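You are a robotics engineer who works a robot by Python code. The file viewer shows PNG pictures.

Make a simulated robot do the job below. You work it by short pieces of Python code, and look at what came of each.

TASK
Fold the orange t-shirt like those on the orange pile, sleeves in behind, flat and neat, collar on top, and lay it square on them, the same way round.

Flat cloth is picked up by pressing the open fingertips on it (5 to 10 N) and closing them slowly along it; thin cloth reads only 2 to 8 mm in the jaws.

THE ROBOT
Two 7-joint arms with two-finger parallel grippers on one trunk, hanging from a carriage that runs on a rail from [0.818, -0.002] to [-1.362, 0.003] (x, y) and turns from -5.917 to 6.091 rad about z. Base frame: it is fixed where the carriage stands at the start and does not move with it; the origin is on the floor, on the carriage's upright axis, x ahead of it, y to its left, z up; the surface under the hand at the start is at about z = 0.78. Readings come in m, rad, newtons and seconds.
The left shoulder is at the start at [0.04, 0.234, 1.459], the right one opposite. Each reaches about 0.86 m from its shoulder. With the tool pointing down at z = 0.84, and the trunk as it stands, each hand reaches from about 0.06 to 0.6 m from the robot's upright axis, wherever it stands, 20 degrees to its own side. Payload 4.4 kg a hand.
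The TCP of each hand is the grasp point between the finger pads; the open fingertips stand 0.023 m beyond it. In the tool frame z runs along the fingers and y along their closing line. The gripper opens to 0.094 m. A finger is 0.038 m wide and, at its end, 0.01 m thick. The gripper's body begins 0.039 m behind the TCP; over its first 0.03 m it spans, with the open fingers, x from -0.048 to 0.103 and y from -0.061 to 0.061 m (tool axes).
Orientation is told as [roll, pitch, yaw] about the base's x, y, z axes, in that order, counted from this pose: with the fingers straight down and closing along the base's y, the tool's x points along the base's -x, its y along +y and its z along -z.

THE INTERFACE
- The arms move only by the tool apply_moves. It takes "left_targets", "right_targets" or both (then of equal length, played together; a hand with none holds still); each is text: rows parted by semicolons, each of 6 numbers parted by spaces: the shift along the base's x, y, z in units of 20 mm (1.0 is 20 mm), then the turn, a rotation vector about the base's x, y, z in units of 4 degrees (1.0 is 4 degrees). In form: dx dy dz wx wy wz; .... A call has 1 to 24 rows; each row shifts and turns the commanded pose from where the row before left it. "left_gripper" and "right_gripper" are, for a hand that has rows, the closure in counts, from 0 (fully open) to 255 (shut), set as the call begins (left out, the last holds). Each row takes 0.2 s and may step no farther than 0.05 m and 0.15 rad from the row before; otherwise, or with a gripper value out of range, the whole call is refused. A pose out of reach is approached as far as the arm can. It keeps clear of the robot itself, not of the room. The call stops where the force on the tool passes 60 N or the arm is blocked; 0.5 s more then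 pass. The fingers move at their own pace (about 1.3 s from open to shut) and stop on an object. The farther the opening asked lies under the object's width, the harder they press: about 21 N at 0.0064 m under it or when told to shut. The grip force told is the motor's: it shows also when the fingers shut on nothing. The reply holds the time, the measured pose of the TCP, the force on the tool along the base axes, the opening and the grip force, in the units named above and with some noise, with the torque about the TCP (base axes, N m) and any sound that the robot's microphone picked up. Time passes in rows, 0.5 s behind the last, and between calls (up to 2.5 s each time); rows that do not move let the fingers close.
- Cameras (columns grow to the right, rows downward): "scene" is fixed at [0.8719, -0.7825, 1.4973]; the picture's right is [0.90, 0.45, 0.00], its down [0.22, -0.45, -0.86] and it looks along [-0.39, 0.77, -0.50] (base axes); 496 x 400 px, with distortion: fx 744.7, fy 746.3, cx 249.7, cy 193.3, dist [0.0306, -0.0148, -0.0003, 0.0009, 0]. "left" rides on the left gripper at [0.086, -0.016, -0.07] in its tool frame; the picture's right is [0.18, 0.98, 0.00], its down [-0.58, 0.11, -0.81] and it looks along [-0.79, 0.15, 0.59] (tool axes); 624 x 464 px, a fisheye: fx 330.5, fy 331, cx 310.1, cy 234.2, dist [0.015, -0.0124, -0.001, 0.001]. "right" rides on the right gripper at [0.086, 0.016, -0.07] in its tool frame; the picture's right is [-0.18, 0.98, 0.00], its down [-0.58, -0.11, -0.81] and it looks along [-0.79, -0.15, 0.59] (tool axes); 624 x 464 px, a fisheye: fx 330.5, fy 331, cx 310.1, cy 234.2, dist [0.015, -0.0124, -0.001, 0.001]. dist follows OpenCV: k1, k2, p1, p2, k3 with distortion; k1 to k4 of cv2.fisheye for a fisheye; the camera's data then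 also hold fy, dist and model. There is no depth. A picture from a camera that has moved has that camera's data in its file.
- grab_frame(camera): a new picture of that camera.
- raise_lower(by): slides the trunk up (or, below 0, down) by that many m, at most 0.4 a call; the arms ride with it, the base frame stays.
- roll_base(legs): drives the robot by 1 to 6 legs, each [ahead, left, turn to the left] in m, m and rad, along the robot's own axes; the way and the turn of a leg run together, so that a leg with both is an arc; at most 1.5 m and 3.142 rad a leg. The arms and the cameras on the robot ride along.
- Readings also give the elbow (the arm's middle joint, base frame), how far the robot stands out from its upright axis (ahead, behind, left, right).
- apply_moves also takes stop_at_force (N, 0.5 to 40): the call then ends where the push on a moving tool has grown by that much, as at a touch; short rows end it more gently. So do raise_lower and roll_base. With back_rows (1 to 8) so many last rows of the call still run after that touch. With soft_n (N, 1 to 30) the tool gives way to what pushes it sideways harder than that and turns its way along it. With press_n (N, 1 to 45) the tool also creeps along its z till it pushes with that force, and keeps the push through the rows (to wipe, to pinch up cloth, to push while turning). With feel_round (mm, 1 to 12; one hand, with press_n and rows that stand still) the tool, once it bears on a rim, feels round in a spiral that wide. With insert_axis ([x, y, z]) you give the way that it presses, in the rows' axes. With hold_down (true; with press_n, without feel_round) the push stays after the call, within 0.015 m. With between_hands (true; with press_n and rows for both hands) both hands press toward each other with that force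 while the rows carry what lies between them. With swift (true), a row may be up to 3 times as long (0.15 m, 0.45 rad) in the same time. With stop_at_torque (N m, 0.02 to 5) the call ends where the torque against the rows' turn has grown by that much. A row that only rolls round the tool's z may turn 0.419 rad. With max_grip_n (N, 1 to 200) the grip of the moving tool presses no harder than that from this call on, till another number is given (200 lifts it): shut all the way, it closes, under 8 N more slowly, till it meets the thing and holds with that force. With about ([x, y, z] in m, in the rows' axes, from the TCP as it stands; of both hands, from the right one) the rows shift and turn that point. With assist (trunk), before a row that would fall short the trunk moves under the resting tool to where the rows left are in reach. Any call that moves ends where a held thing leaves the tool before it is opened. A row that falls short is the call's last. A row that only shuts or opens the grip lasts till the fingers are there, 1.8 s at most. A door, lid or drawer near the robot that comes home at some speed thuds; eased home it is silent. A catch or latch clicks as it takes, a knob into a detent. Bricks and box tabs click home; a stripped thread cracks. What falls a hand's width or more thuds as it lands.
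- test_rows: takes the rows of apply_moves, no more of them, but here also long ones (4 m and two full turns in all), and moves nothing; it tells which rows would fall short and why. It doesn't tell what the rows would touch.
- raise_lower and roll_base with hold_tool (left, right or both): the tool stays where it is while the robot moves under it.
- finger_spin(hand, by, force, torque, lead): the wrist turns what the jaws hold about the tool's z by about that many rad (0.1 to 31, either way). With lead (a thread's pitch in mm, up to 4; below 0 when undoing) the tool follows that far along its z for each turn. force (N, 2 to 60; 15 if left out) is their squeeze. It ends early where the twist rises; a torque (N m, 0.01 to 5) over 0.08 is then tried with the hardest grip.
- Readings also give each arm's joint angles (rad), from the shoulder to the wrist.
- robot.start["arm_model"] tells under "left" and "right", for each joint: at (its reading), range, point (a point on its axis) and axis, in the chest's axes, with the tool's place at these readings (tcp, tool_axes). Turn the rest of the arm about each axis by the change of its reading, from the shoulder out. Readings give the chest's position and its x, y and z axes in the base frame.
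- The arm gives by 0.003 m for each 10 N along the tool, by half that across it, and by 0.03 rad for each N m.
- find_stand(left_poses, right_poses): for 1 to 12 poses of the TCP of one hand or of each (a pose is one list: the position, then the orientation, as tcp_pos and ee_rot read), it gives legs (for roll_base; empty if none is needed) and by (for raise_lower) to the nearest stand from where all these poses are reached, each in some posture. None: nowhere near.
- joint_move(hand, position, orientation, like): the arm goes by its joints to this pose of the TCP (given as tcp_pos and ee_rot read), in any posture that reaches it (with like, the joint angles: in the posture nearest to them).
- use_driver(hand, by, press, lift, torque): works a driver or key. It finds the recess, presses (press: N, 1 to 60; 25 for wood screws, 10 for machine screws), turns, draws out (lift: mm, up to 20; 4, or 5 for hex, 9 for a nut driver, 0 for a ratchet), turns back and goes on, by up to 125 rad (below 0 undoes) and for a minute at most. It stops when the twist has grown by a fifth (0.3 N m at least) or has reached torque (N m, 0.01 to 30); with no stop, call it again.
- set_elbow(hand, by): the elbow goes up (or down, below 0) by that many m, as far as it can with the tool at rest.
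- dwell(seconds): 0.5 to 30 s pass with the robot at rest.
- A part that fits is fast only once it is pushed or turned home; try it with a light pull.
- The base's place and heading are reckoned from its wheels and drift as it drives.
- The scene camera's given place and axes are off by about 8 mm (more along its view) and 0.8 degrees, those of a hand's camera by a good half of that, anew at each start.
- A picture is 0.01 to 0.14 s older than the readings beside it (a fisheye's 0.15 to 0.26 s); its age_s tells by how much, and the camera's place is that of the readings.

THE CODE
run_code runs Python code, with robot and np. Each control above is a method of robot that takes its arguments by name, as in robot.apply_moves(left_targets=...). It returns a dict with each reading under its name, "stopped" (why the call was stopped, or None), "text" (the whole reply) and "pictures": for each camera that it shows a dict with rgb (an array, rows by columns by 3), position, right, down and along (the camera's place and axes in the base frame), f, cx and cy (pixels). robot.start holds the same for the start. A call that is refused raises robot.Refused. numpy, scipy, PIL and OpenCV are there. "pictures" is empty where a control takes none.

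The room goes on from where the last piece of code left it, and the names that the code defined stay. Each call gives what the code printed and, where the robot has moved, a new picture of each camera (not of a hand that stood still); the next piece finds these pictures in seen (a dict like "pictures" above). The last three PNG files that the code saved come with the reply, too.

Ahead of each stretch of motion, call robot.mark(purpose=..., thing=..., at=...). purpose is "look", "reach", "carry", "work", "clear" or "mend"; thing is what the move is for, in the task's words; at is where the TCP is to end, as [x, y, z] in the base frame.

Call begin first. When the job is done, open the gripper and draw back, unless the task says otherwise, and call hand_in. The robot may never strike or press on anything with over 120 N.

Request:
begin()

```text
The code runs in /workdir/runs/start0.
time_s: 0.0
left_tcp_pos: [0.4553, 0.2234, 1.0764]
left_ee_rot: [0.002, 0.0, 0.0]
left_ft_force: [0.0, 0.0, 0.0]
left_moment: [0.0, 0.0, 0.0]
left_gripper_width: 0.094
left_grasp_force: 0.0
left_joint angles: [0.311, 0.358, -0.374, 1.861, 0.48, -1.995, 0.487]
left_elbow: [0.176, 0.355, 1.13]
right_tcp_pos: [0.6065, -0.1621, 1.078]
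right_ee_rot: [0.0, 0.0, 0.002]
right_ft_force: [0.0, 0.0, 0.0]
right_moment: [0.0, 0.0, 0.0]
right_gripper_width: 0.094
right_grasp_force: 0.1
right_joint angles: [0.887, 0.349, -0.953, 1.213, 0.859, -1.62, 0.639]
right_elbow: [0.331, -0.338, 1.245]
trunk travel left (down, up): [-0.596, 0.174]
robot x, y, heading: [0.0001, -0.0003, 0.002]
stands out: [0.66, 0.09, 0.43, 0.42]
chest position: [-0.0, 0.0, 1.4586]
chest axes: [[1.0, 0.0, 0.0], [0.0, 1.0, 0.0], [0.0, 0.0, 1.0]]
at 0 s; pictures: scene, right, left
```

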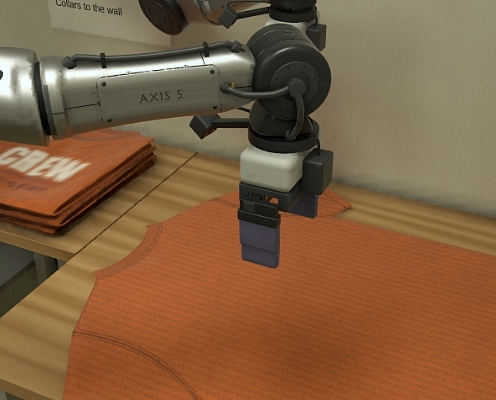

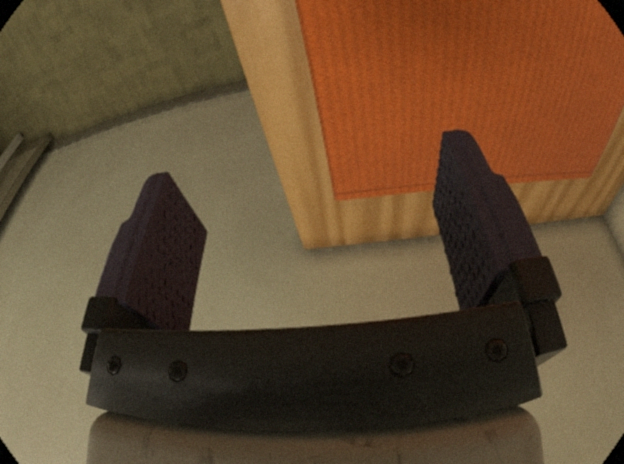

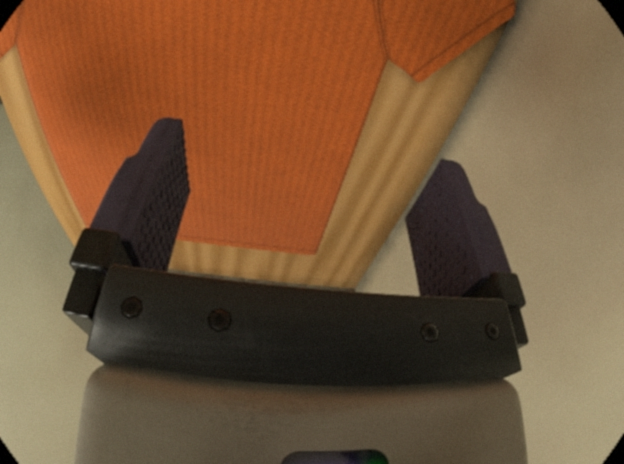

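```python
import numpy as np, cv2
from PIL import Image
print(robot.start.keys())
for k,v in robot.start.items():
    if k not in ('pictures','text'): print(k, v)
for n,p in robot.start['pictures'].items():
    print(n, {k:(v if k!='rgb' else v.shape) for k,v in p.items()})
    Image.fromarray(p['rgb']).resize((p['rgb'].shape[1]*2,p['rgb'].shape[0]*2),Image.LANCZOS).save(f'start_{n}.png')
print([m for m in dir(robot) if not m.startswith('_')])
```

```text
dict_keys(['stopped', 'text', 'time_s', 'left_tcp_pos', 'left_ee_rot', 'left_ft_force', 'left_moment', 'left_gripper_width', 'left_grasp_force', 'left_joint angles', 'left_elbow', 'right_tcp_pos', 'right_ee_rot', 'right_ft_force', 'right_moment', 'right_gripper_width', 'right_grasp_force', 'right_joint angles', 'right_elbow', 'trunk travel left (down, up)', 'robot x, y, heading', 'stands out', 'chest position', 'chest axes', 'pictures', 'arm_model'])
stopped None
time_s 0.0
left_tcp_pos [0.4553, 0.2234, 1.0764]
left_ee_rot [0.002, 0.0, 0.0]
left_ft_force [0.0, 0.0, 0.0]
left_moment [0.0, 0.0, 0.0]
left_gripper_width 0.094
left_grasp_force 0.0
left_joint angles [0.311, 0.358, -0.374, 1.861, 0.48, -1.995, 0.487]
left_elbow [0.176, 0.355, 1.13]
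right_tcp_pos [0.6065, -0.1621, 1.078]
right_ee_rot [0.0, 0.0, 0.002]
right_ft_force [0.0, 0.0, 0.0]
right_moment [0.0, 0.0, 0.0]
right_gripper_width 0.094
right_grasp_force 0.1
right_joint angles [0.887, 0.349, -0.953, 1.213, 0.859, -1.62, 0.639]
right_elbow [0.331, -0.338, 1.245]
trunk travel left (down, up) [-0.596, 0.174]
robot x, y, heading [0.0001, -0.0003, 0.002]
stands out [0.66, 0.09, 0.43, 0.42]
chest position [-0.0, 0.0, 1.4586]
chest axes [[1.0, 0.0, 0.0], [0.0, 1.0, 0.0], [0.0, 0.0, 1.0]]
arm_model {'left': {'at': [0.31084, 0.35779, -0.37298, 1.86087, 0.47997, -1.99491, 0.48695], 'range': [[-1.15192, 2.96706], [-0.40143, 2.56563], [-2.56563, 2.56563], [0.03491, 2.51327], [-2.86234, 2.86234], [-2.00713, 2.00713], [-3.00197, 3.00197]], 'point': [[0.04, 0.1614, 0.0], [0.04, 0.2343, 0.0], [0.0722, 0.2737, -0.1002], [0.1763, 0.3548, -0.3288], [0.277, 0.3178, -0.3112], [0.4552, 0.2232, -0.2201], [0.4552, 0.2232, -0.2751]], 'axis': [[0.0, -1.0, 0.0], [0.9521, 0.0, 0.3059], [-0.2866, -0.3502, 0.8918], [-0.2472, -0.8723, -0.4219], [-0.805, 0.4272, -0.4117], [-0.4683, -0.8836, -0.0012], [-0.0007, -0.001, 1.0]], 'slides': [False, False, False, False, False, False, False], 'tcp': [0.4553, 0.2234, -0.3821], 'tool_axes': [[-1.0, 0.0004, -0.0007], [0.0004, 1.0, 0.001], [0.0007, 0.001, -1.0]]}, 'right': {'at': [0.88698, 0.34819, -0.95243, 1.21248, 0.85957, -1.61914, 0.63966], 'range': [[-1.15192, 2.96706], [-0.40143, 2.56563], [-2.56563, 2.56563], [0.03491, 2.51327], [-2.86234, 2.86234], [-2.00713, 2.00713], [-3.00197, 3.00197]], 'point': [[0.04, -0.1614, 0.0], [0.04, -0.2344, 0.0], [0.1219, -0.2727, -0.0667], [0.3311, -0.3382, -0.2138], [0.4294, -0.2943, -0.2292], [0.6065, -0.162, -0.2186], [0.6065, -0.1621, -0.2736]], 'axis': [[0.0, -1.0, 0.0], [-0.6318, 0.0, -0.7752], [0.7286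, -0.3412, -0.5938], [0.3615, -0.5449, 0.7566], [0.8003, 0.5977, 0.048], [0.5984, -0.8012, -0.0001], [-0.0003, -0.0001, -1.0]], 'slides': [False, False, False, False, False, False, False], 'tcp': [0.6065, -0.1621, -0.3806], 'tool_axes': [[-1.0, -0.0018, 0.0003], [-0.0018, 1.0, -0.0001], [-0.0003, -0.0001, -1.0]]}}
scene {'position': array([ 0.8719, -0.7825,  1.4973]), 'right': array([0.895 , 0.4461, 0.    ]), 'down': array([ 0.2247, -0.4507, -0.8639]), 'along': array([-0.3854,  0.7732, -0.5036]), 'f': 744.7, 'cx': 249.7, 'cy': 193.3, 'fy': 746.3, 'dist': array([ 0.0306, -0.0148, -0.0003,  0.0009,  0.    ]), 'model': 'radial', 'age_s': 0.028, 'rgb': (400, 496, 3)}
right {'position': array([ 0.5219, -0.1466,  1.1483]), 'right': array([ 1.812e-01,  9.834e-01, -7.000e-04]), 'down': array([ 0.5822, -0.1069,  0.8059]), 'along': array([ 0.7925, -0.1465, -0.5919]), 'f': 330.5, 'cx': 310.1, 'cy': 234.2, 'fy': 331.0, 'dist': array([ 0.015 , -0.0124, -0.001 ,  0.001 ]), 'model': 'fisheye', 'age_s': 0.23, 'rgb': (464, 624, 3)}
left {'position': array([0.3684, 0.2073, 1.147 ]), 'right': array([-1.848e-01,  9.828e-01,  4.000e-04]), 'down': array([0.5811, 0.109 , 0.8065]), 'along': array([ 0.7926,  0.1492, -0.5912]), 'f': 330.5, 'cx': 310.1, 'cy': 234.2, 'fy': 331.0, 'dist': array([ 0.015 , -0.0124, -0.001 ,  0.001 ]), 'model': 'fisheye', 'age_s': 0.198, 'rgb': (464, 624, 3)}
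['Refused', 'start']
at 0 s; pictures: start_scene.png, start_right.png, start_left.png
```

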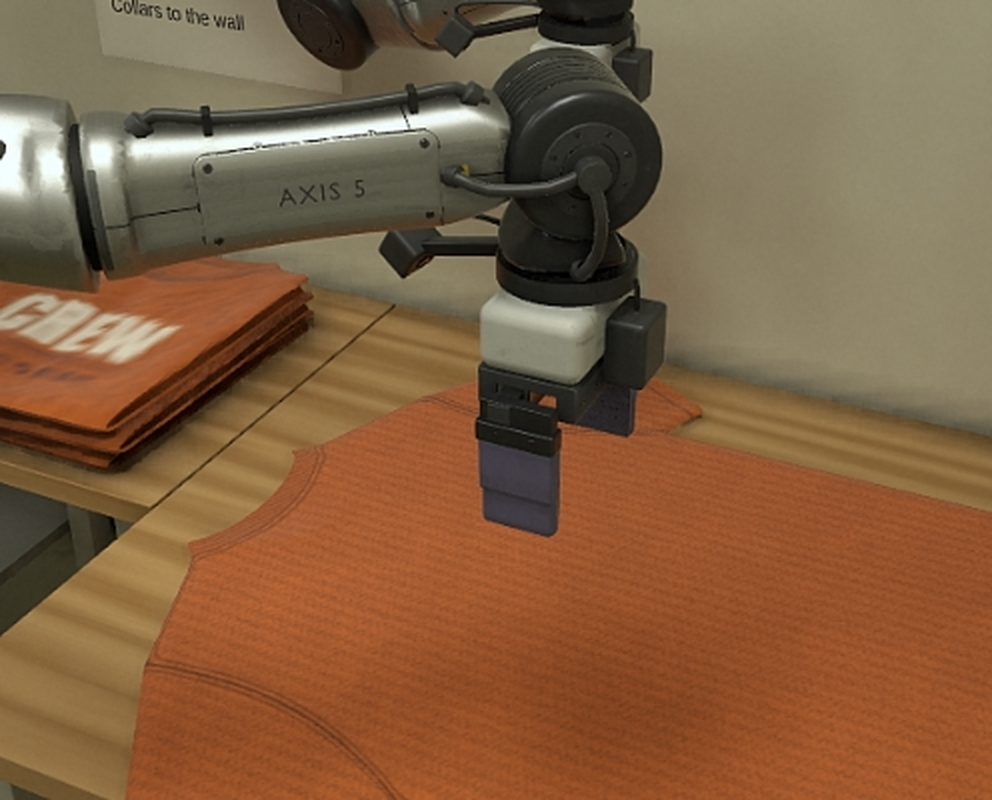

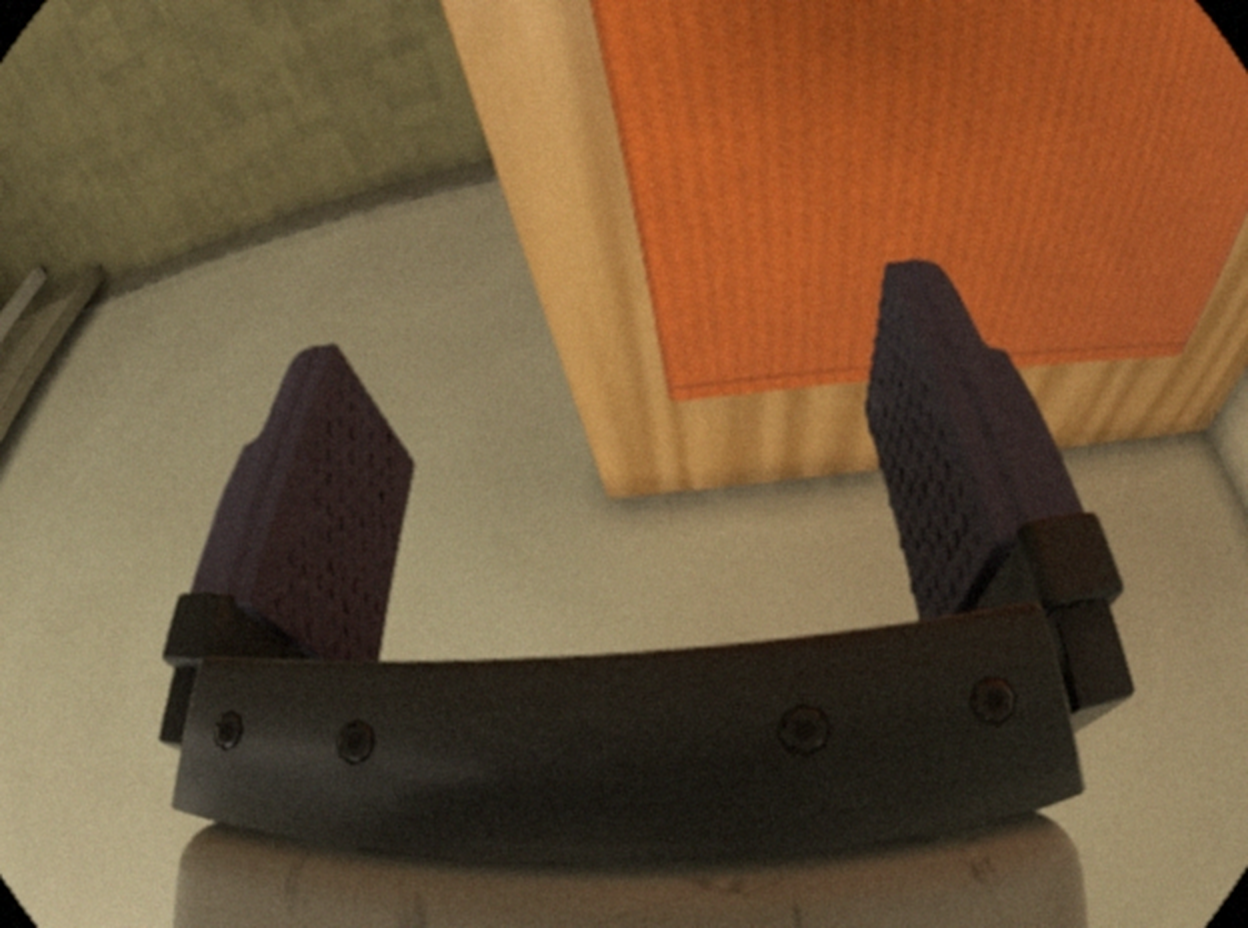

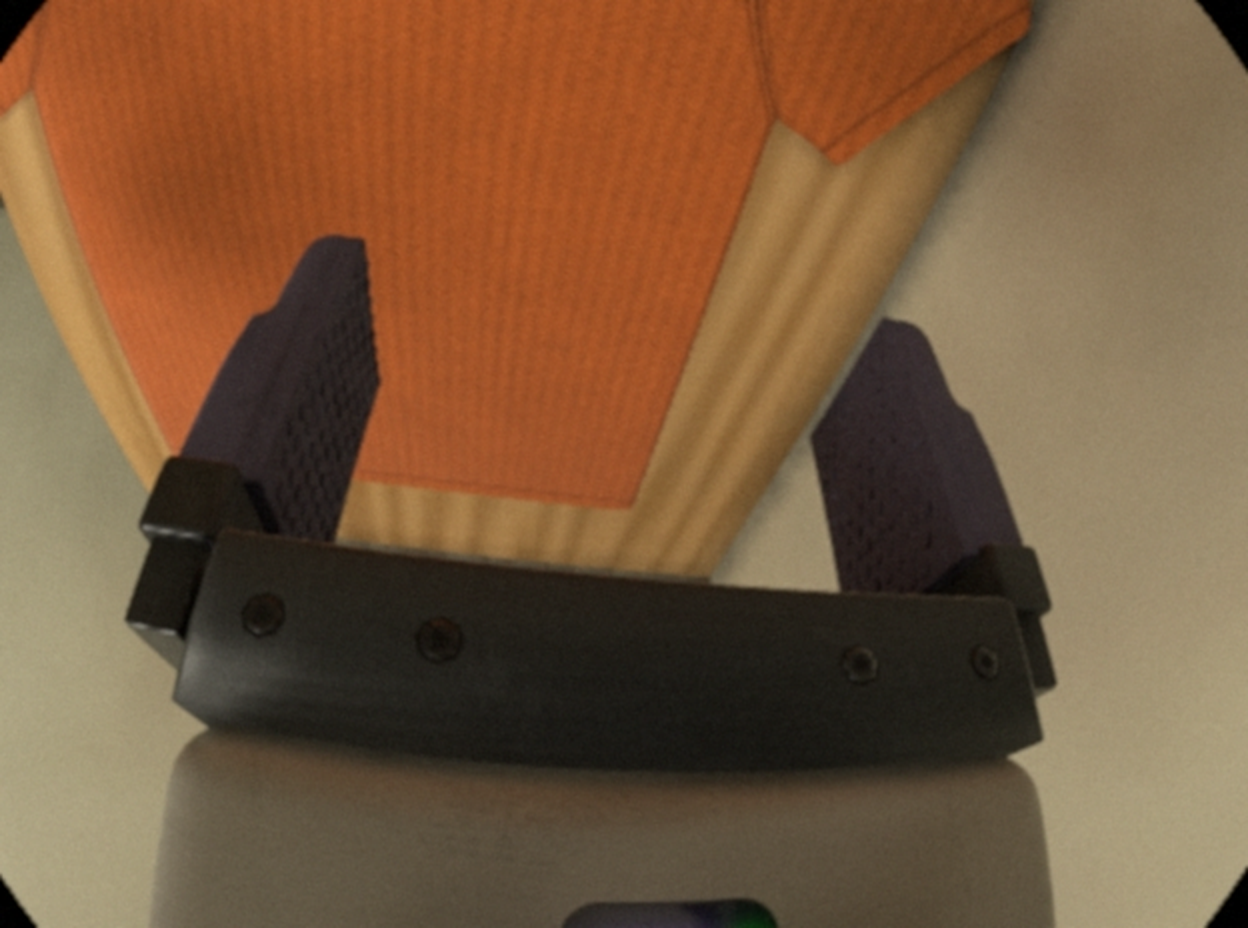

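```python
def proj(p, P):
    P=np.asarray(P,float); d=P-p['position']
    x=d@p['right']; y=d@p['down']; z=d@p['along']
    k=p['dist']
    if p['model']=='fisheye':
        r=np.hypot(x,y); th=np.arctan2(r,z)
        td=th*(1+k[0]*th**2+k[1]*th**4+k[2]*th**6+k[3]*th**8)
        s=td/np.maximum(r,1e-9); u=x*s; v=y*s; ok=th<1.25
    else:
        a=x/z; b=y/z; r2=a*a+b*b; c=1+k[0]*r2+k[1]*r2**2+k[4]*r2**3
        u=a*c+2*k[2]*a*b+k[3]*(r2+2*a*a); v=b*c+k[2]*(r2+2*b*b)+2*k[3]*a*b; ok=(z>0)&(r2<0.5)
    return np.stack([np.where(ok,u*p['f']+p['cx'],-1e4), np.where(ok,v*p['fy']+p['cy'],-1e4)],-1)
def ray(p,u,v):
    K=np.array([[p['f'],0,p['cx']],[0,p['fy'],p['cy']],[0,0,1.]])
    if p['model']=='fisheye':
        a=(u-p['cx'])/p['f']; b=(v-p['cy'])/p['fy']; td=np.hypot(a,b); th=td; k=p['dist']
        for i in range(30): th=td/(1+k[0]*th**2+k[1]*th**4+k[2]*th**6+k[3]*th**8)
        c=np.array([np.sin(th)*a/max(td,1e-9),np.sin(th)*b/max(td,1e-9),np.cos(th)])
    else:
        q=cv2.undistortPoints(np.array([[[u,v]]],float),K,np.array(p['dist']))[0,0]; c=np.array([q[0],q[1],1])
    d=c[0]*p['right']+c[1]*p['down']+c[2]*p['along']; return d/np.linalg.norm(d)
def bp(p,u,v,z=0.78):
    d=ray(p,u,v); return p['position']+d*(z-p['position'][2])/d[2]
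def ortho(p,z=0.78,xr=(-0.5,1.2),yr=(-0.5,0.7),res=0.0015,grid=True,step=0.1):
    xs=np.arange(xr[0],xr[1],res); ys=np.arange(yr[1],yr[0],-res)
    X,Y=np.meshgrid(xs,ys); uv=proj(p,np.stack([X,Y,np.full_like(X,z)],-1)).astype(np.float32)
    im=cv2.remap(np.ascontiguousarray(p['rgb']),uv[...,0],uv[...,1],cv2.INTER_CUBIC)
    if grid: im=addgrid(im,xr,yr,res,step)
    return im
def addgrid(im,xr,yr,res,step=0.1):
    o=im.copy()
    for x in np.arange(np.ceil(xr[0]/step-1e-6)*step,xr[1],step):
        c=int(round((x-xr[0])/res)); cv2.line(o,(c,0),(c,o.shape[0]),(0,255,255),1)
    for y in np.arange(np.ceil(yr[0]/step-1e-6)*step,yr[1],step):
        r=int(round((yr[1]-y)/res)); cv2.line(o,(0,r),(o.shape[1],r),(0,255,255),1)
    o=cv2.addWeighted(o,0.3,im,0.7,0)
    for x in np.arange(np.ceil(xr[0]/step-1e-6)*step,xr[1],step):
        c=int(round((x-xr[0])/res)); cv2.putText(o,f'{x:.2f}',(c+2,12),0,0.4,(255,255,255),1)
    for y in np.arange(np.ceil(yr[0]/step-1e-6)*step,yr[1],step):
        r=int(round((yr[1]-y)/res)); cv2.putText(o,f'{y:.2f}',(2,r-2),0,0.4,(255,255,255),1)
    return o
def save(im,n): Image.fromarray(im).save(n)
S0=robot.start['pictures']
for n in S0: save(ortho(S0[n]),f'o_{n}.png')
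```

```text
at 0 s; pictures: o_scene.png, o_right.png, o_left.png
```

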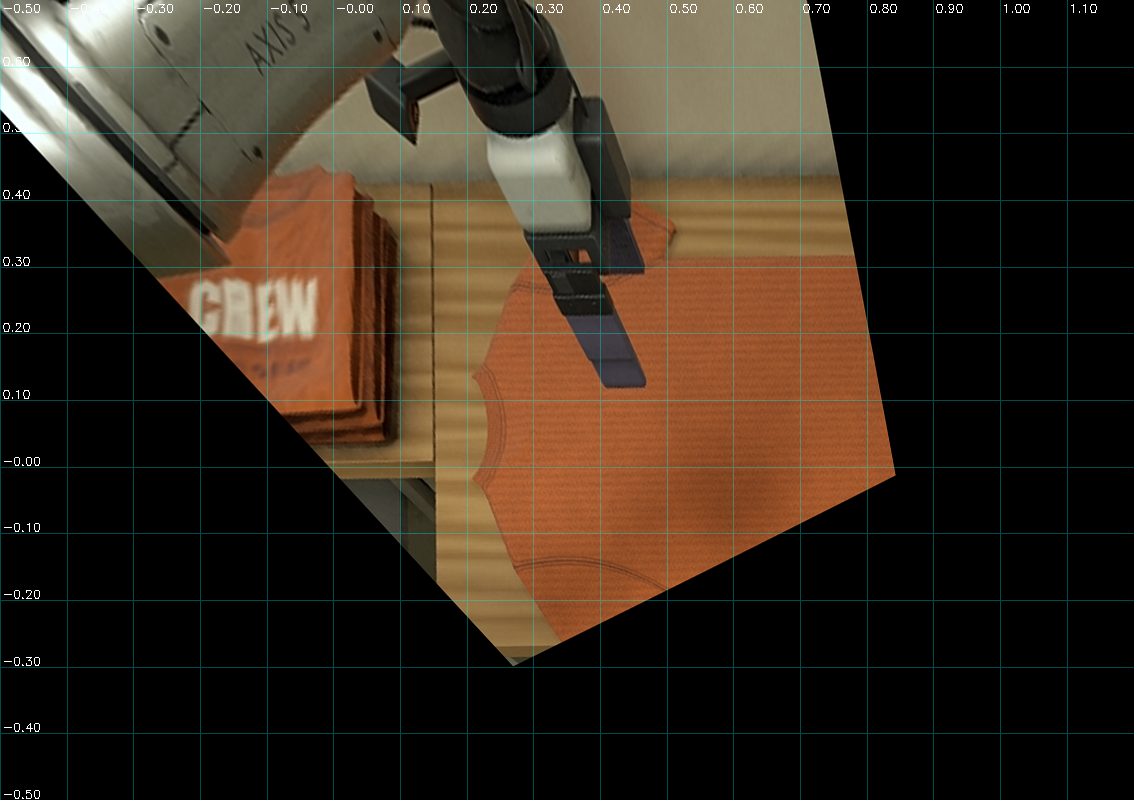

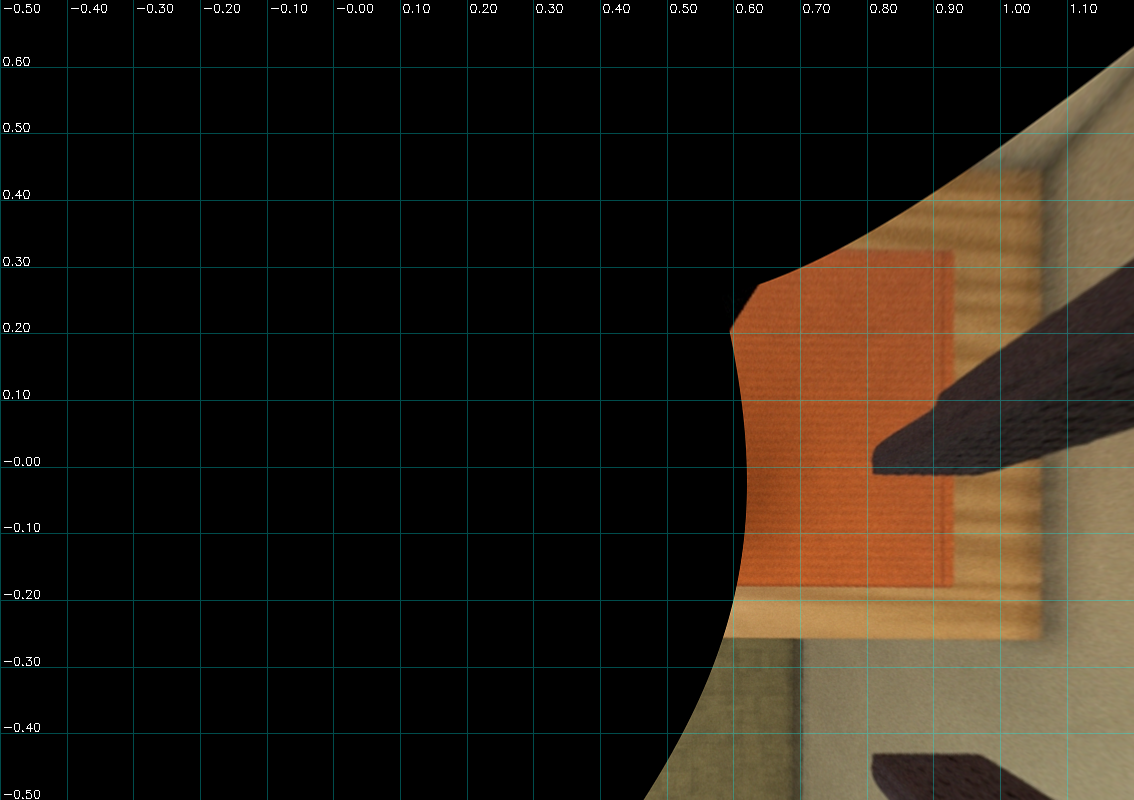

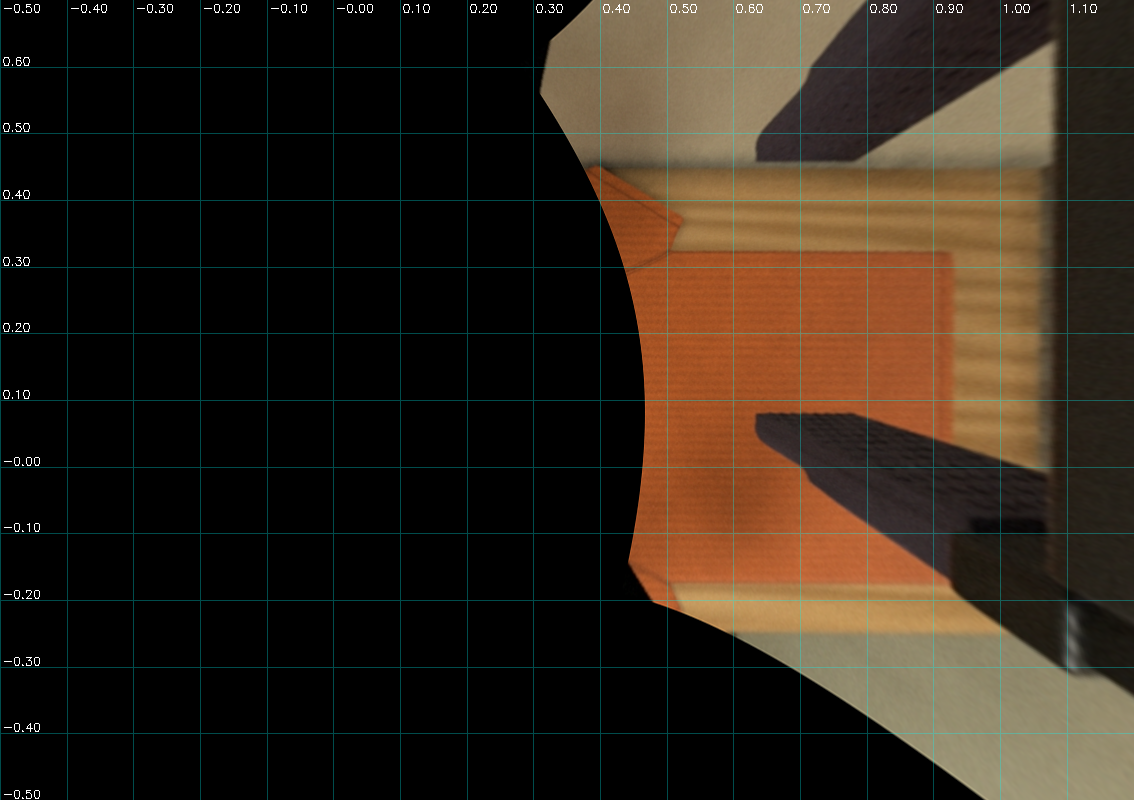

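```python
import time
from scipy.spatial.transform import Rotation as Rot
from scipy.optimize import least_squares
AM=robot.start['arm_model']
def fk(h,q):
    m=AM[h]; R=np.eye(3); t=np.zeros(3); pts=[]
    for i in range(7):
        p=np.array(m['point'][i]); a=np.array(m['axis'][i]); a=a/np.linalg.norm(a)
        pts.append(R@p+t)
        Ri=Rot.from_rotvec(a*(q[i]-m['at'][i])).as_matrix()
        t=R@(p-Ri@p)+t; R=R@Ri
    return R@np.array(m['tcp'])+t, R@np.array(m['tool_axes']).T, np.array(pts)
for h in ('left','right'):
    p,R,pts=fk(h,np.zeros(7)); print(h,p.round(3)); print(R.round(2)); print(pts.round(3))
r=robot.test_rows(left_targets='-12 0 -4 0 0 0', right_targets='-20 -2 -4 0 0 0'); print(r)
print(robot.find_stand(left_poses=[[0.44,0.38,0.80,0,0,1.57],[0.44,0.05,0.80,0,0,1.57]],right_poses=[[0.9,0.3,0.80,0,0,1.57],[0.9,0.12,0.80,0,0,1.57]]))
im=S0['scene']['rgb'][110:260,0:200]; save(cv2.resize(im,None,fx=6,fy=6,interpolation=cv2.INTER_CUBIC),'z.png')
print(bp(S0['right'],150,106,0), bp(S0['right'],240,86,0),bp(S0['right'],60,146,0))
```

```text
left [ 0.04   0.234 -0.862]
[[-1. -0.  0.]
 [-0.  1. -0.]
 [-0. -0. -1.]]
[[ 0.04   0.161  0.   ]
 [ 0.04   0.234  0.   ]
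 [ 0.04   0.234 -0.112]
 [ 0.071  0.234 -0.374]
 [ 0.04   0.234 -0.479]
 [ 0.04   0.234 -0.7  ]
 [ 0.04   0.234 -0.755]]
right [ 0.04  -0.234 -0.862]
[[-1. -0.  0.]
 [-0.  1.  0.]
 [-0.  0. -1.]]
[[ 0.04  -0.161  0.   ]
 [ 0.04  -0.234  0.   ]
 [ 0.04  -0.234 -0.112]
 [ 0.071 -0.234 -0.374]
 [ 0.04  -0.234 -0.479]
 [ 0.04  -0.234 -0.7  ]
 [ 0.04  -0.234 -0.755]]
{'stopped': None, 'text': 'every row is in reach', 'every row is in reach': '', 'pictures': {}}
{'stopped': None, 'text': 'legs: [[0.302, -0.0006, 0.0], [0.0, 0.0, 1.047]]\nby: -0.3', 'legs': [[0.302, -0.0006, 0.0], [0.0, 0.0, 1.047]], 'by': -0.3, 'pictures': {}}
[ 1.04644503 -0.92678738  0.        ] [ 1.06734026 -0.52144816  0.        ] [ 1.07656114 -1.55550122  0.        ]
at 0 s; pictures: scene, z.png
```

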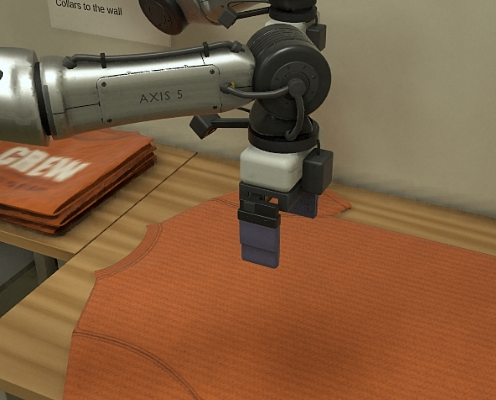

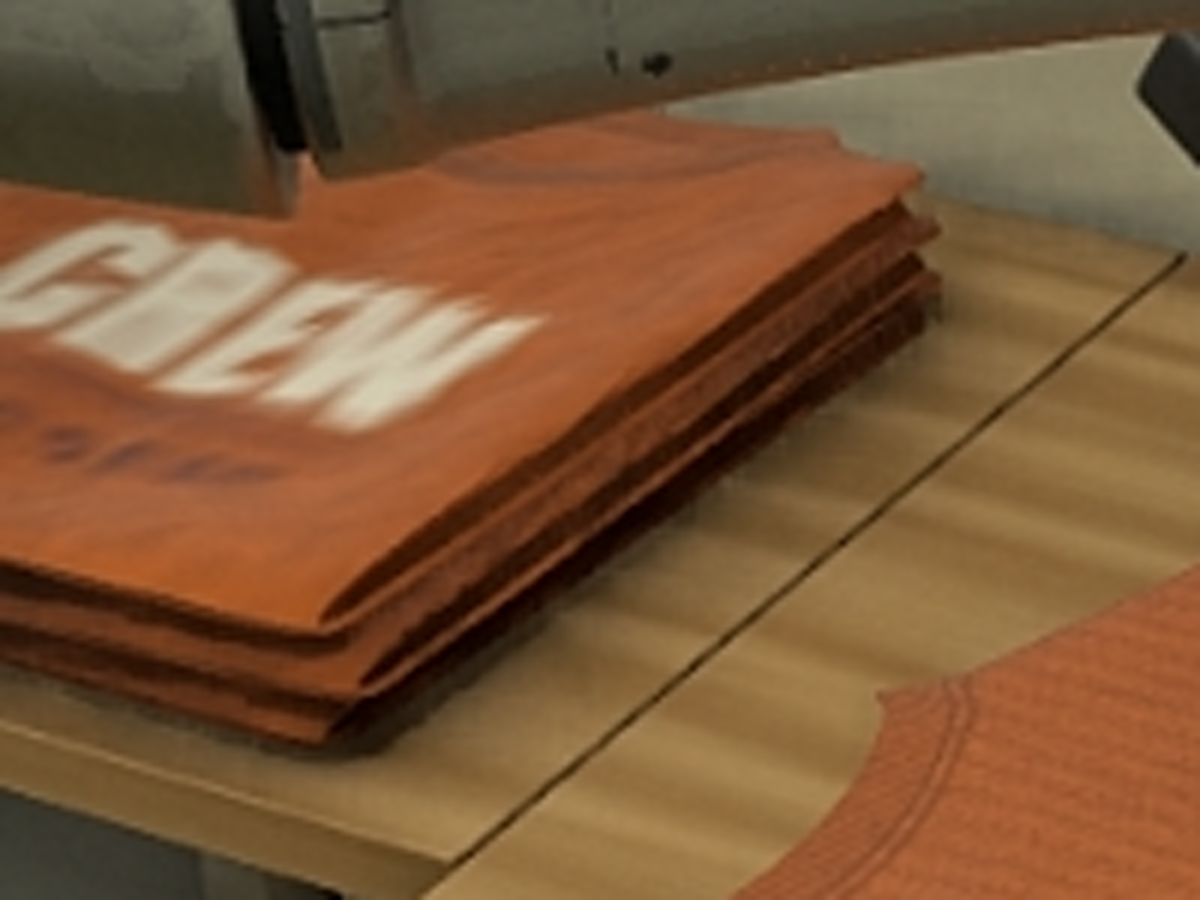

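```python
R0=np.diag([-1.,1,-1])
def Rz(a): return Rot.from_euler('z',a).as_matrix()
def Rx(a): return Rot.from_euler('x',a).as_matrix()
def Ry(a): return Rot.from_euler('y',a).as_matrix()
D=np.pi/180
def rpy2R(e): return Rot.from_euler('xyz',e).as_matrix()@R0
def R2rpy(R): return Rot.from_matrix(R@R0.T).as_euler('xyz')
def jac(h,q):
    p,R,_=fk(h,q); J=np.zeros((6,7))
    for i in range(7):
        q2=q.copy(); q2[i]+=1e-5; p2,R2,_=fk(h,q2)
        J[:3,i]=(p2-p)/1e-5; J[3:,i]=Rot.from_matrix(R2@R.T).as_rotvec()/1e-5
    return p,R,J
def dik(h,q,pt,Rt,it=8):
    q=np.array(q,float); lim=np.array(AM[h]['range'])
    for k in range(it):
        p,R,J=jac(h,q); e=np.r_[pt-p,Rot.from_matrix(Rt@R.T).as_rotvec()]
        if np.linalg.norm(e)<1e-4: break
        free=np.ones(7,bool)
        for j in range(3):
            Jf=J*free; dq=Jf.T@np.linalg.solve(Jf@Jf.T+1e-4*np.eye(6),e)
            bad=((q+dq<lim[:,0])&(q<=lim[:,0]+1e-6))|((q+dq>lim[:,1])&(q>=lim[:,1]-1e-6))
            if not (bad&free).any(): break
            free&=~bad
        q=np.clip(q+dq,lim[:,0],lim[:,1])
    p,R,_=fk(h,q)
    return q,np.linalg.norm(pt-p)+0.1*np.linalg.norm(Rot.from_matrix(Rt@R.T).as_rotvec())
ST=dict(robot.start)
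def chest(st=None):
    st=st or ST; return np.array(st['chest position']), np.array(st['chest axes']).T
def pose(h): return np.array(ST[h+'_tcp_pos']), rpy2R(ST[h+'_ee_rot'])
def predict(h,path,q=None,ch=None,verbose=True,every=1):
    c,C=ch or chest(); q=np.array(ST[h+'_joint angles']) if q is None else q; out=[]
    for i,(p,R) in enumerate(path):
        q,err=dik(h,q,C.T@(p-c),C.T@R); pts=fk(h,q)[2]@C.T+c; out.append((q,err,pts))
        if verbose and (i%every==0 or i==len(path)-1): print(h[0],i,p.round(3),'elb',pts[3].round(3),'wr',pts[5].round(3),'q',q.round(2),'err %.3f'%err)
    return out
def line(p0,Ra,p1,Rb,n):
    w=Rot.from_matrix(Rb@Ra.T).as_rotvec()
    return [(p0+(np.array(p1)-p0)*s,Rot.from_rotvec(w*s).as_matrix()@Ra) for s in np.arange(1,n+1)/n]
np.set_printoptions(suppress=True,linewidth=200)
for tgt in ([0.12,0.12,0.96],[0.2,0.1,0.96],[0.05,0.12,0.96]):
    predict('left',line(*pose('left'),tgt,R0,12),every=3); print()
predict('right',line(*pose('right'),[0.1,-0.15,0.96],R0,12),every=3);
```

```text
l 0 [0.427 0.215 1.067] elb [0.153 0.356 1.121] wr [0.427 0.214 1.229] q [ 0.24  0.36 -0.38  1.93  0.46 -1.99  0.52] err 0.000
l 3 [0.344 0.189 1.038] elb [0.08  0.357 1.106] wr [0.344 0.189 1.2  ] q [ 0.03  0.37 -0.44  2.11  0.37 -1.95  0.6 ] err 0.000
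l 6 [0.26  0.163 1.008] elb [0.006 0.359 1.106] wr [0.26  0.163 1.171] q [-0.17  0.38 -0.54  2.22  0.24 -1.86  0.68] err 0.000
l 9 [0.176 0.137 0.979] elb [-0.062  0.36   1.12 ] wr [0.176 0.137 1.141] q [-0.36  0.39 -0.66  2.26  0.07 -1.73  0.76] err 0.000
l 11 [0.12 0.12 0.96] elb [-0.103  0.359  1.134] wr [0.12  0.12  1.122] q [-0.48  0.4  -0.74  2.24 -0.06 -1.63  0.82] err 0.000

l 0 [0.434 0.213 1.067] elb [0.158 0.353 1.122] wr [0.434 0.213 1.229] q [ 0.26  0.35 -0.39  1.91  0.46 -1.99  0.52] err 0.000
l 3 [0.37  0.182 1.038] elb [0.104 0.347 1.106] wr [0.37  0.182 1.2  ] q [ 0.1   0.34 -0.45  2.04  0.38 -1.95  0.59] err 0.000
l 6 [0.306 0.151 1.008] elb [0.05  0.34  1.098] wr [0.306 0.151 1.171] q [-0.05  0.33 -0.54  2.11  0.27 -1.89  0.66] err 0.000
l 9 [0.243 0.121 0.979] elb [-0.002  0.333  1.099] wr [0.243 0.12  1.141] q [-0.19  0.32 -0.65  2.14  0.14 -1.8   0.73] err 0.000
l 11 [0.2  0.1  0.96] elb [-0.034  0.328  1.102] wr [0.2   0.1   1.122] q [-0.27  0.31 -0.72  2.13  0.04 -1.73  0.78] err 0.000

l 0 [0.422 0.215 1.067] elb [0.148 0.357 1.12 ] wr [0.422 0.214 1.229] q [ 0.23  0.36 -0.38  1.95  0.46 -2.    0.52] err 0.000
l 3 [0.32  0.189 1.038] elb [0.06  0.362 1.106] wr [0.32  0.189 1.2  ] q [-0.02  0.38 -0.45  2.17  0.36 -1.95  0.62] err 0.000
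l 6 [0.219 0.163 1.008] elb [-0.029  0.368  1.114] wr [0.219 0.163 1.171] q [-0.27  0.41 -0.56  2.3   0.19 -1.84  0.71] err 0.000
l 9 [0.118 0.137 0.979] elb [-0.109  0.373  1.143] wr [0.118 0.137 1.141] q [-0.51  0.43 -0.7   2.32 -0.04 -1.66  0.8 ] err 0.000
l 11 [0.05 0.12 0.96] elb [-0.152  0.373  1.167] wr [0.05  0.12  1.122] q [-0.64  0.44 -0.8   2.27 -0.19 -1.53  0.88] err 0.000

r 0 [ 0.564 -0.161  1.068] elb [ 0.306 -0.362  1.226] wr [ 0.564 -0.161  1.23 ] q [ 0.8   0.41 -0.95  1.4   0.85 -1.65  0.73] err 0.000
r 3 [ 0.438 -0.158  1.039] elb [ 0.233 -0.413  1.19 ] wr [ 0.438 -0.158  1.201] q [ 0.57  0.56 -0.99  1.82  0.78 -1.67  0.96] err 0.000
r 6 [ 0.311 -0.155  1.009] elb [ 0.16  -0.445  1.171] wr [ 0.311 -0.155  1.171] q [ 0.35  0.67 -1.07  2.11  0.62 -1.65  1.14] err 0.000
r 9 [ 0.184 -0.152  0.98 ] elb [ 0.085 -0.463  1.164] wr [ 0.184 -0.152  1.142] q [ 0.11  0.73 -1.21  2.26  0.35 -1.59  1.29] err 0.000
r 11 [ 0.1  -0.15  0.96] elb [ 0.035 -0.468  1.164] wr [ 0.1   -0.15   1.122] q [-0.04  0.75 -1.32  2.28  0.13 -1.54  1.38] err 0.000
at 0 s; pictures: none, as the robot has not moved
```

```python
def swivel(h,q):
    pts=fk(h,q)[2]; s,e,w=pts[1],pts[3],pts[5]; n=(w-s)/np.linalg.norm(w-s)
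    out=np.array([0,1. if h=='left' else -1.,0]); o=out-(out@n)*n; o/=np.linalg.norm(o)
    b=np.cross(np.array([0,1.,0]),n); b/=np.linalg.norm(b)   # back/down
    v=e-s; v-=(v@n)*n
    return np.arctan2(v@o,v@b)
def ik_sw(h,pt,Rt,sw,q0=None):
    lim=np.array(AM[h]['range'])
    best=None
    seeds=[q0] if q0 is not None else [np.array([0,0.3,-0.3,1.5,0,-1.3,s]) for s in (0,1.5,-1.5)]
    for s0 in seeds:
        def f(q):
            p,R,_=fk(h,q); return np.r_[(p-pt)*10,Rot.from_matrix(Rt@R.T).as_rotvec()*2,(swivel(h,q)-sw)*0.05]
        r=least_squares(f,np.clip(s0,lim[:,0]+1e-3,lim[:,1]-1e-3),bounds=(lim[:,0],lim[:,1]),max_nfev=60)
        if best is None or r.cost<best.cost: best=r
        if r.cost<1e-7: break
    return best.x,np.linalg.norm(best.fun[:6])/10
for h in ('left','right'): print(h,swivel(h,np.array(ST[h+'_joint angles']))/D)
def stand(x,hd,z): return np.array([x,0,z]),Rz(hd*D)
def ori(yaw,lean=0): return Rx(lean*D)@Rz(yaw*D)@R0   # lean>0: body leans to -y
def evalp(h,p,R,ch,sws=(10,30,50)):
    c,C=ch; s=''
    for sw in sws:
        q,e=ik_sw(h,C.T@(np.array(p)-c),C.T@R,sw*D); pts=fk(h,q)[2]@C.T+c
        s+=' | sw%3.0f e%.3f elb %5.2f %5.2f %4.2f'%(swivel(h,q)/D,e,*pts[3])
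    print(h[0],p,s,q.round(1))
t=time.time()
for ch in (stand(0.5,90,1.5),stand(0.42,70,1.46)):
    print(ch[0])
    for p,l in (([0.44,0.40,0.80],25),([0.44,0.22,0.98],30),([0.44,0.03,0.81],30),([0.46,-0.24,0.80],0),([0.46,-0.07,0.97],-15),([0.46,0.1,0.81],-35)): evalp('left',p,ori(90,l),ch)
    for p,l in (([0.89,0.31,0.80],0),([0.89,0.22,0.89],15),([0.89,0.12,0.81],30),([0.89,-0.17,0.80],0),([0.89,-0.07,0.89],-15),([0.89,0.02,0.81],-35)): evalp('right',p,ori(90,l),ch)
print(time.time()-t)
```

```text
left 29.298834387974345
right 56.78297270976824
[0.5 0.  1.5]
l [0.44, 0.4, 0.8]  | sw 10 e0.000 elb  0.34  0.08 1.13 | sw 30 e0.000 elb  0.30  0.10 1.13 | sw 50 e0.000 elb  0.26  0.13 1.14 [ 0.2  0.1 -0.9  1.  -0.2 -0.8  1. ]
l [0.44, 0.22, 0.98]  | sw 10 e0.000 elb  0.33 -0.16 1.19 | sw 30 e0.000 elb  0.24 -0.12 1.16 | sw 50 e0.000 elb  0.18 -0.05 1.15 [-0.3  0.3 -0.9  2.  -0.5 -1.3  1. ]
l [0.44, 0.03, 0.81]  | sw 10 e0.000 elb  0.33 -0.20 1.22 | sw 30 e0.000 elb  0.27 -0.18 1.20 | sw 50 e0.000 elb  0.22 -0.14 1.17 [-0.6  0.2 -0.9  1.4 -1.1 -0.8  1.6]
l [0.46, -0.24, 0.8]  | sw 10 e0.000 elb  0.35 -0.24 1.27 | sw 30 e0.000 elb  0.30 -0.24 1.25 | sw 50 e0.000 elb  0.26 -0.21 1.22 [-0.8  0.1 -0.9  1.1 -0.9 -0.7  1.6]
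l [0.46, -0.07, 0.97]  | sw 10 e0.000 elb  0.34 -0.27 1.31 | sw 30 e0.000 elb  0.26 -0.25 1.26 | sw 50 e0.000 elb  0.19 -0.19 1.21 [-0.7  0.3 -0.9  2.  -0.2 -1.5  1. ]
l [0.46, 0.1, 0.81]  | sw 10 e0.000 elb  0.34 -0.04 1.14 | sw 30 e0.000 elb  0.29 -0.01 1.13 | sw 50 e0.000 elb  0.25  0.03 1.13 [-0.1  0.1 -0.9  1.2  0.5 -1.5  0.8]
r [0.89, 0.31, 0.8]  | sw 10 e0.000 elb  0.85  0.04 1.14 | sw 30 e0.000 elb  0.90  0.05 1.16 | sw 50 e0.000 elb  0.94  0.08 1.19 [ 0.   0.6 -0.7  1.2  0.7 -0.9  0.3]
r [0.89, 0.22, 0.89]  | sw 10 e0.000 elb  0.86 -0.12 1.18 | sw 30 e0.000 elb  0.94 -0.10 1.22 | sw 50 e0.000 elb  1.00 -0.05 1.25 [-0.5  0.8 -0.4  1.7  0.3 -0.8  0.6]
r [0.89, 0.12, 0.81]  | sw 10 e0.000 elb  0.85 -0.16 1.21 | sw 30 e0.000 elb  0.92 -0.14 1.22 | sw 50 e0.000 elb  0.97 -0.09 1.24 [-0.6  0.7 -0.6  1.4 -0.8 -0.3  1.7]
r [0.89, -0.17, 0.8]  | sw 10 e0.000 elb  0.85 -0.24 1.28 | sw 30 e0.000 elb  0.91 -0.21 1.29 | sw 50 e0.000 elb  0.96 -0.17 1.28 [-0.9  0.7 -0.6  1.3 -0.5 -0.3  1.3]
r [0.89, -0.07, 0.89]  | sw 10 e0.000 elb  0.87 -0.24 1.29 | sw 30 e0.000 elb  0.94 -0.21 1.31 | sw 50 e0.000 elb  1.01 -0.15 1.33 [-0.9  0.8 -0.4  1.8  0.4 -0.8  0.6]
r [0.89, 0.02, 0.81]  | sw 10 e0.000 elb  0.85 -0.11 1.18 | sw 30 e0.000 elb  0.91 -0.09 1.20 | sw 50 e0.000 elb  0.96 -0.05 1.22 [-0.4  0.7 -0.6  1.4  0.8 -1.2  0.3]
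[0.42 0.   1.46]
l [0.44, 0.4, 0.8]  | sw 10 e0.000 elb  0.26  0.10 1.09 | sw 30 e0.000 elb  0.21  0.14 1.09 | sw 50 e0.000 elb  0.18  0.20 1.09 [ 0.1  0.2 -0.9  1.3 -0.2 -1.   1.3]
l [0.44, 0.22, 0.98]  | sw 10 e0.000 elb  0.22 -0.10 1.15 | sw 30 e0.000 elb  0.16 -0.03 1.12 | sw 50 e0.000 elb  0.12  0.06 1.10 [-0.3  0.2 -1.   2.1 -0.6 -1.6  1.3]
l [0.44, 0.03, 0.81]  | sw 10 e0.000 elb  0.24 -0.15 1.19 | sw 30 e0.000 elb  0.20 -0.11 1.16 | sw 50 e0.000 elb  0.17 -0.06 1.13 [-0.5  0.  -1.   1.4 -1.1 -1.1  1.8]
l [0.46, -0.24, 0.8]  | sw 18 e0.000 elb  0.28 -0.17 1.23 | sw 30 e0.000 elb  0.26 -0.16 1.21 | sw 50 e0.000 elb  0.24 -0.13 1.18 [-0.7 -0.2 -1.   0.9 -1.  -0.9  1.9]
l [0.46, -0.07, 0.97]  | sw 10 e0.000 elb  0.23 -0.21 1.28 | sw 30 e0.000 elb  0.18 -0.16 1.21 | sw 50 e0.000 elb  0.14 -0.10 1.16 [-0.7  0.1 -1.1  2.  -0.3 -1.6  1.3]
l [0.46, 0.1, 0.81]  | sw 10 e0.000 elb  0.26 -0.00 1.11 | sw 30 e0.000 elb  0.21  0.05 1.09 | sw 50 e0.000 elb  0.18  0.11 1.09 [-0.1  0.1 -0.9  1.4  0.6 -1.4  1.1]
r [0.89, 0.31, 0.8]  | sw 10 e0.000 elb  0.77  0.05 1.11 | sw 30 e0.000 elb  0.81  0.04 1.13 | sw 50 e0.000 elb  0.85  0.05 1.15 [ 0.4  0.5 -0.8  0.9  0.7 -1.  -0.1]
r [0.89, 0.22, 0.89]  | sw 10 e0.000 elb  0.76 -0.11 1.11 | sw 30 e0.000 elb  0.83 -0.13 1.14 | sw 50 e0.000 elb  0.90 -0.12 1.18 [-0.1  0.8 -0.5  1.6  0.6 -1.   0.1]
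r [0.89, 0.12, 0.81]  | sw 10 e0.000 elb  0.75 -0.19 1.13 | sw 30 e0.000 elb  0.81 -0.20 1.16 | sw 50 e0.000 elb  0.88 -0.18 1.19 [-0.3  0.8 -0.5  1.4  0.6 -0.3  0. ]
r [0.89, -0.17, 0.8]  | sw 10 e0.000 elb  0.75 -0.31 1.22 | sw 30 e0.000 elb  0.81 -0.31 1.25 | sw 50 e0.000 elb  0.87 -0.28 1.27 [-0.8  0.9 -0.4  1.5  0.6 -0.4  0. ]
r [0.89, -0.07, 0.89]  | sw 10 e0.000 elb  0.74 -0.28 1.19 | sw 30 e0.000 elb  0.82 -0.29 1.23 | sw 50 e0.000 elb  0.89 -0.26 1.27 [-0.7  0.9 -0.2  1.8  0.7 -1.1  0.1]
r [0.89, 0.02, 0.81]  | sw 10 e0.000 elb  0.75 -0.13 1.11 | sw 30 e0.000 elb  0.81 -0.14 1.13 | sw 50 e0.000 elb  0.87 -0.13 1.16 [-0.1  0.7 -0.6  1.3  0.7 -1.5  0. ]
5.510193347930908
at 0 s; pictures: none, as the robot has not moved
```

```python
c0=np.array([0,0,1.4586])
pl=np.array([0.09,0.25,1.0]); Rl=Rz(105*D)@R0
pr=np.array([0.25,-0.27,0.98]); Rr=Rz(10*D)@R0
ql,e=ik_sw('left',pl-c0,Rl,12*D); print(ql.round(2),e)
qr,e=ik_sw('right',pr-c0,Rr,18*D); print(qr.round(2),e)
for h,qq in (('left',ql),('right',qr)):
    qa=np.array(ST[h+'_joint angles'])
    for s in np.linspace(0,1,6):
        p,R,pts=fk(h,qa+(qq-qa)*s); print(h,(p+c0).round(3),'elb',(pts[3]+c0).round(3),'wr',(pts[5]+c0).round(3),'cam',(p+c0+R@[0.1,0,-0.07]).round(3))
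```

```text
[-0.9   0.21 -0.06  2.45  0.08 -1.53  2.03] 1.862680622033703e-12
[-0.39  0.31 -0.1   2.18  0.25 -1.74  0.09] 1.6720296505765703e-15
left [0.455 0.223 1.076] elb [0.176 0.355 1.13 ] wr [0.455 0.223 1.238] cam [0.355 0.223 1.146]
left [0.385 0.216 1.026] elb [0.094 0.346 1.104] wr [0.386 0.224 1.188] cam [0.292 0.185 1.098]
left [0.311 0.216 0.994] elb [0.008 0.337 1.099] wr [0.31  0.228 1.155] cam [0.235 0.155 1.069]
left [0.234 0.221 0.979] elb [-0.079  0.328  1.115] wr [0.234 0.234 1.14 ] cam [0.188 0.138 1.056]
left [0.16  0.233 0.981] elb [-0.159  0.319  1.151] wr [0.159 0.242 1.143] cam [0.149 0.138 1.056]
left [0.09 0.25 1.  ] elb [-0.228  0.31   1.207] wr [0.09  0.25  1.162] cam [0.116 0.153 1.07 ]
right [ 0.606 -0.163  1.078] elb [ 0.331 -0.338  1.245] wr [ 0.606 -0.162  1.24 ] cam [ 0.506 -0.163  1.148]
right [ 0.538 -0.144  1.028] elb [ 0.271 -0.339  1.181] wr [ 0.542 -0.157  1.189] cam [ 0.441 -0.163  1.099]
right [ 0.47  -0.148  0.995] elb [ 0.196 -0.34   1.134] wr [ 0.475 -0.17   1.155] cam [ 0.374 -0.177  1.065]
right [ 0.401 -0.173  0.976] elb [ 0.111 -0.342  1.106] wr [ 0.403 -0.197  1.136] cam [ 0.304 -0.204  1.043]
right [ 0.328 -0.216  0.97 ] elb [ 0.022 -0.344  1.1  ] wr [ 0.328 -0.233  1.131] cam [ 0.23  -0.242  1.037]
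right [ 0.25 -0.27  0.98] elb [-0.067 -0.346  1.116] wr [ 0.25  -0.27   1.142] cam [ 0.152 -0.287  1.05 ]
at 0 s; pictures: none, as the robot has not moved
```

```python
def upd(r,show=True):
    for k,v in r.items():
        if k not in('pictures',): ST[k]=v
    if show: print(r['text'])
    return r
robot.mark(purpose='reach',thing='orange t-shirt',at=[0.41,0.25,1.0])
r=upd(robot.roll_base(legs=[[0.32,0,0]]))
c,C=chest()
r=upd(robot.joint_move(hand='left',position=list(c+C@(pl-c0)),orientation=list(R2rpy(C@Rl)),like=list(ql)),False)
robot.mark(purpose='reach',thing='orange t-shirt',at=[0.57,-0.27,0.98])
r=upd(robot.joint_move(hand='right',position=list(c+C@(pr-c0)),orientation=list(R2rpy(C@Rr)),like=list(qr)))
```

```text
time_s: 2.5
left_tcp_pos: [0.7782, 0.2219, 1.0765]
left_ee_rot: [0.002, 0.0, -0.002]
left_ft_force: [0.9, -1.1, 1.0]
left_moment: [0.05, 0.04, -0.14]
left_gripper_width: 0.094
left_grasp_force: 0.1
left_joint angles: [0.311, 0.358, -0.374, 1.861, 0.48, -1.995, 0.487]
left_elbow: [0.499, 0.354, 1.13]
right_tcp_pos: [0.9288, -0.1636, 1.0781]
right_ee_rot: [0.0, 0.0, 0.0]
right_ft_force: [0.7, 0.1, 0.6]
right_moment: [-0.01, 0.13, 0.03]
right_gripper_width: 0.094
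right_grasp_force: 0.3
right_joint angles: [0.887, 0.347, -0.953, 1.213, 0.859, -1.62, 0.641]
right_elbow: [0.653, -0.339, 1.245]
trunk travel left (down, up): [-0.596, 0.174]
robot x, y, heading: [0.3208, -0.0012, -0.004]
stands out: [0.66, 0.09, 0.43, 0.42]
chest position: [0.3226, -0.0007, 1.4586]
chest axes: [[1.0, -0.0016, 0.0001], [0.0016, 1.0, -0.0001], [-0.0001, 0.0001, 1.0]]
time_s: 9.1
left_tcp_pos: [0.4137, 0.249, 1.0001]
left_ee_rot: [0.0, 0.0, 1.827]
left_ft_force: [-0.2, -2.5, 1.0]
left_moment: [0.36, 0.02, 0.02]
left_gripper_width: 0.094
left_grasp_force: 0.2
left_joint angles: [-0.904, 0.166, -0.031, 2.447, 0.077, -1.534, 1.977]
left_elbow: [0.093, 0.295, 1.205]
right_tcp_pos: [0.5725, -0.2719, 0.9801]
right_ee_rot: [-0.002, -0.004, 0.171]
right_ft_force: [1.2, 1.9, 1.4]
right_moment: [-0.09, 0.12, 0.15]
right_gripper_width: 0.094
right_grasp_force: 0.0
right_joint angles: [-0.391, 0.323, -0.105, 2.182, 0.258, -1.737, 0.098]
right_elbow: [0.256, -0.351, 1.117]
trunk travel left (down, up): [-0.596, 0.174]
robot x, y, heading: [0.3213, -0.0012, -0.004]
stands out: [0.3, 0.3, 0.35, 0.42]
chest position: [0.323, -0.0007, 1.4584]
chest axes: [[1.0, -0.0016, 0.0], [0.0016, 1.0, -0.0001], [0.0, 0.0001, 1.0]]
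at 9 s; pictures: scene, right, left
```

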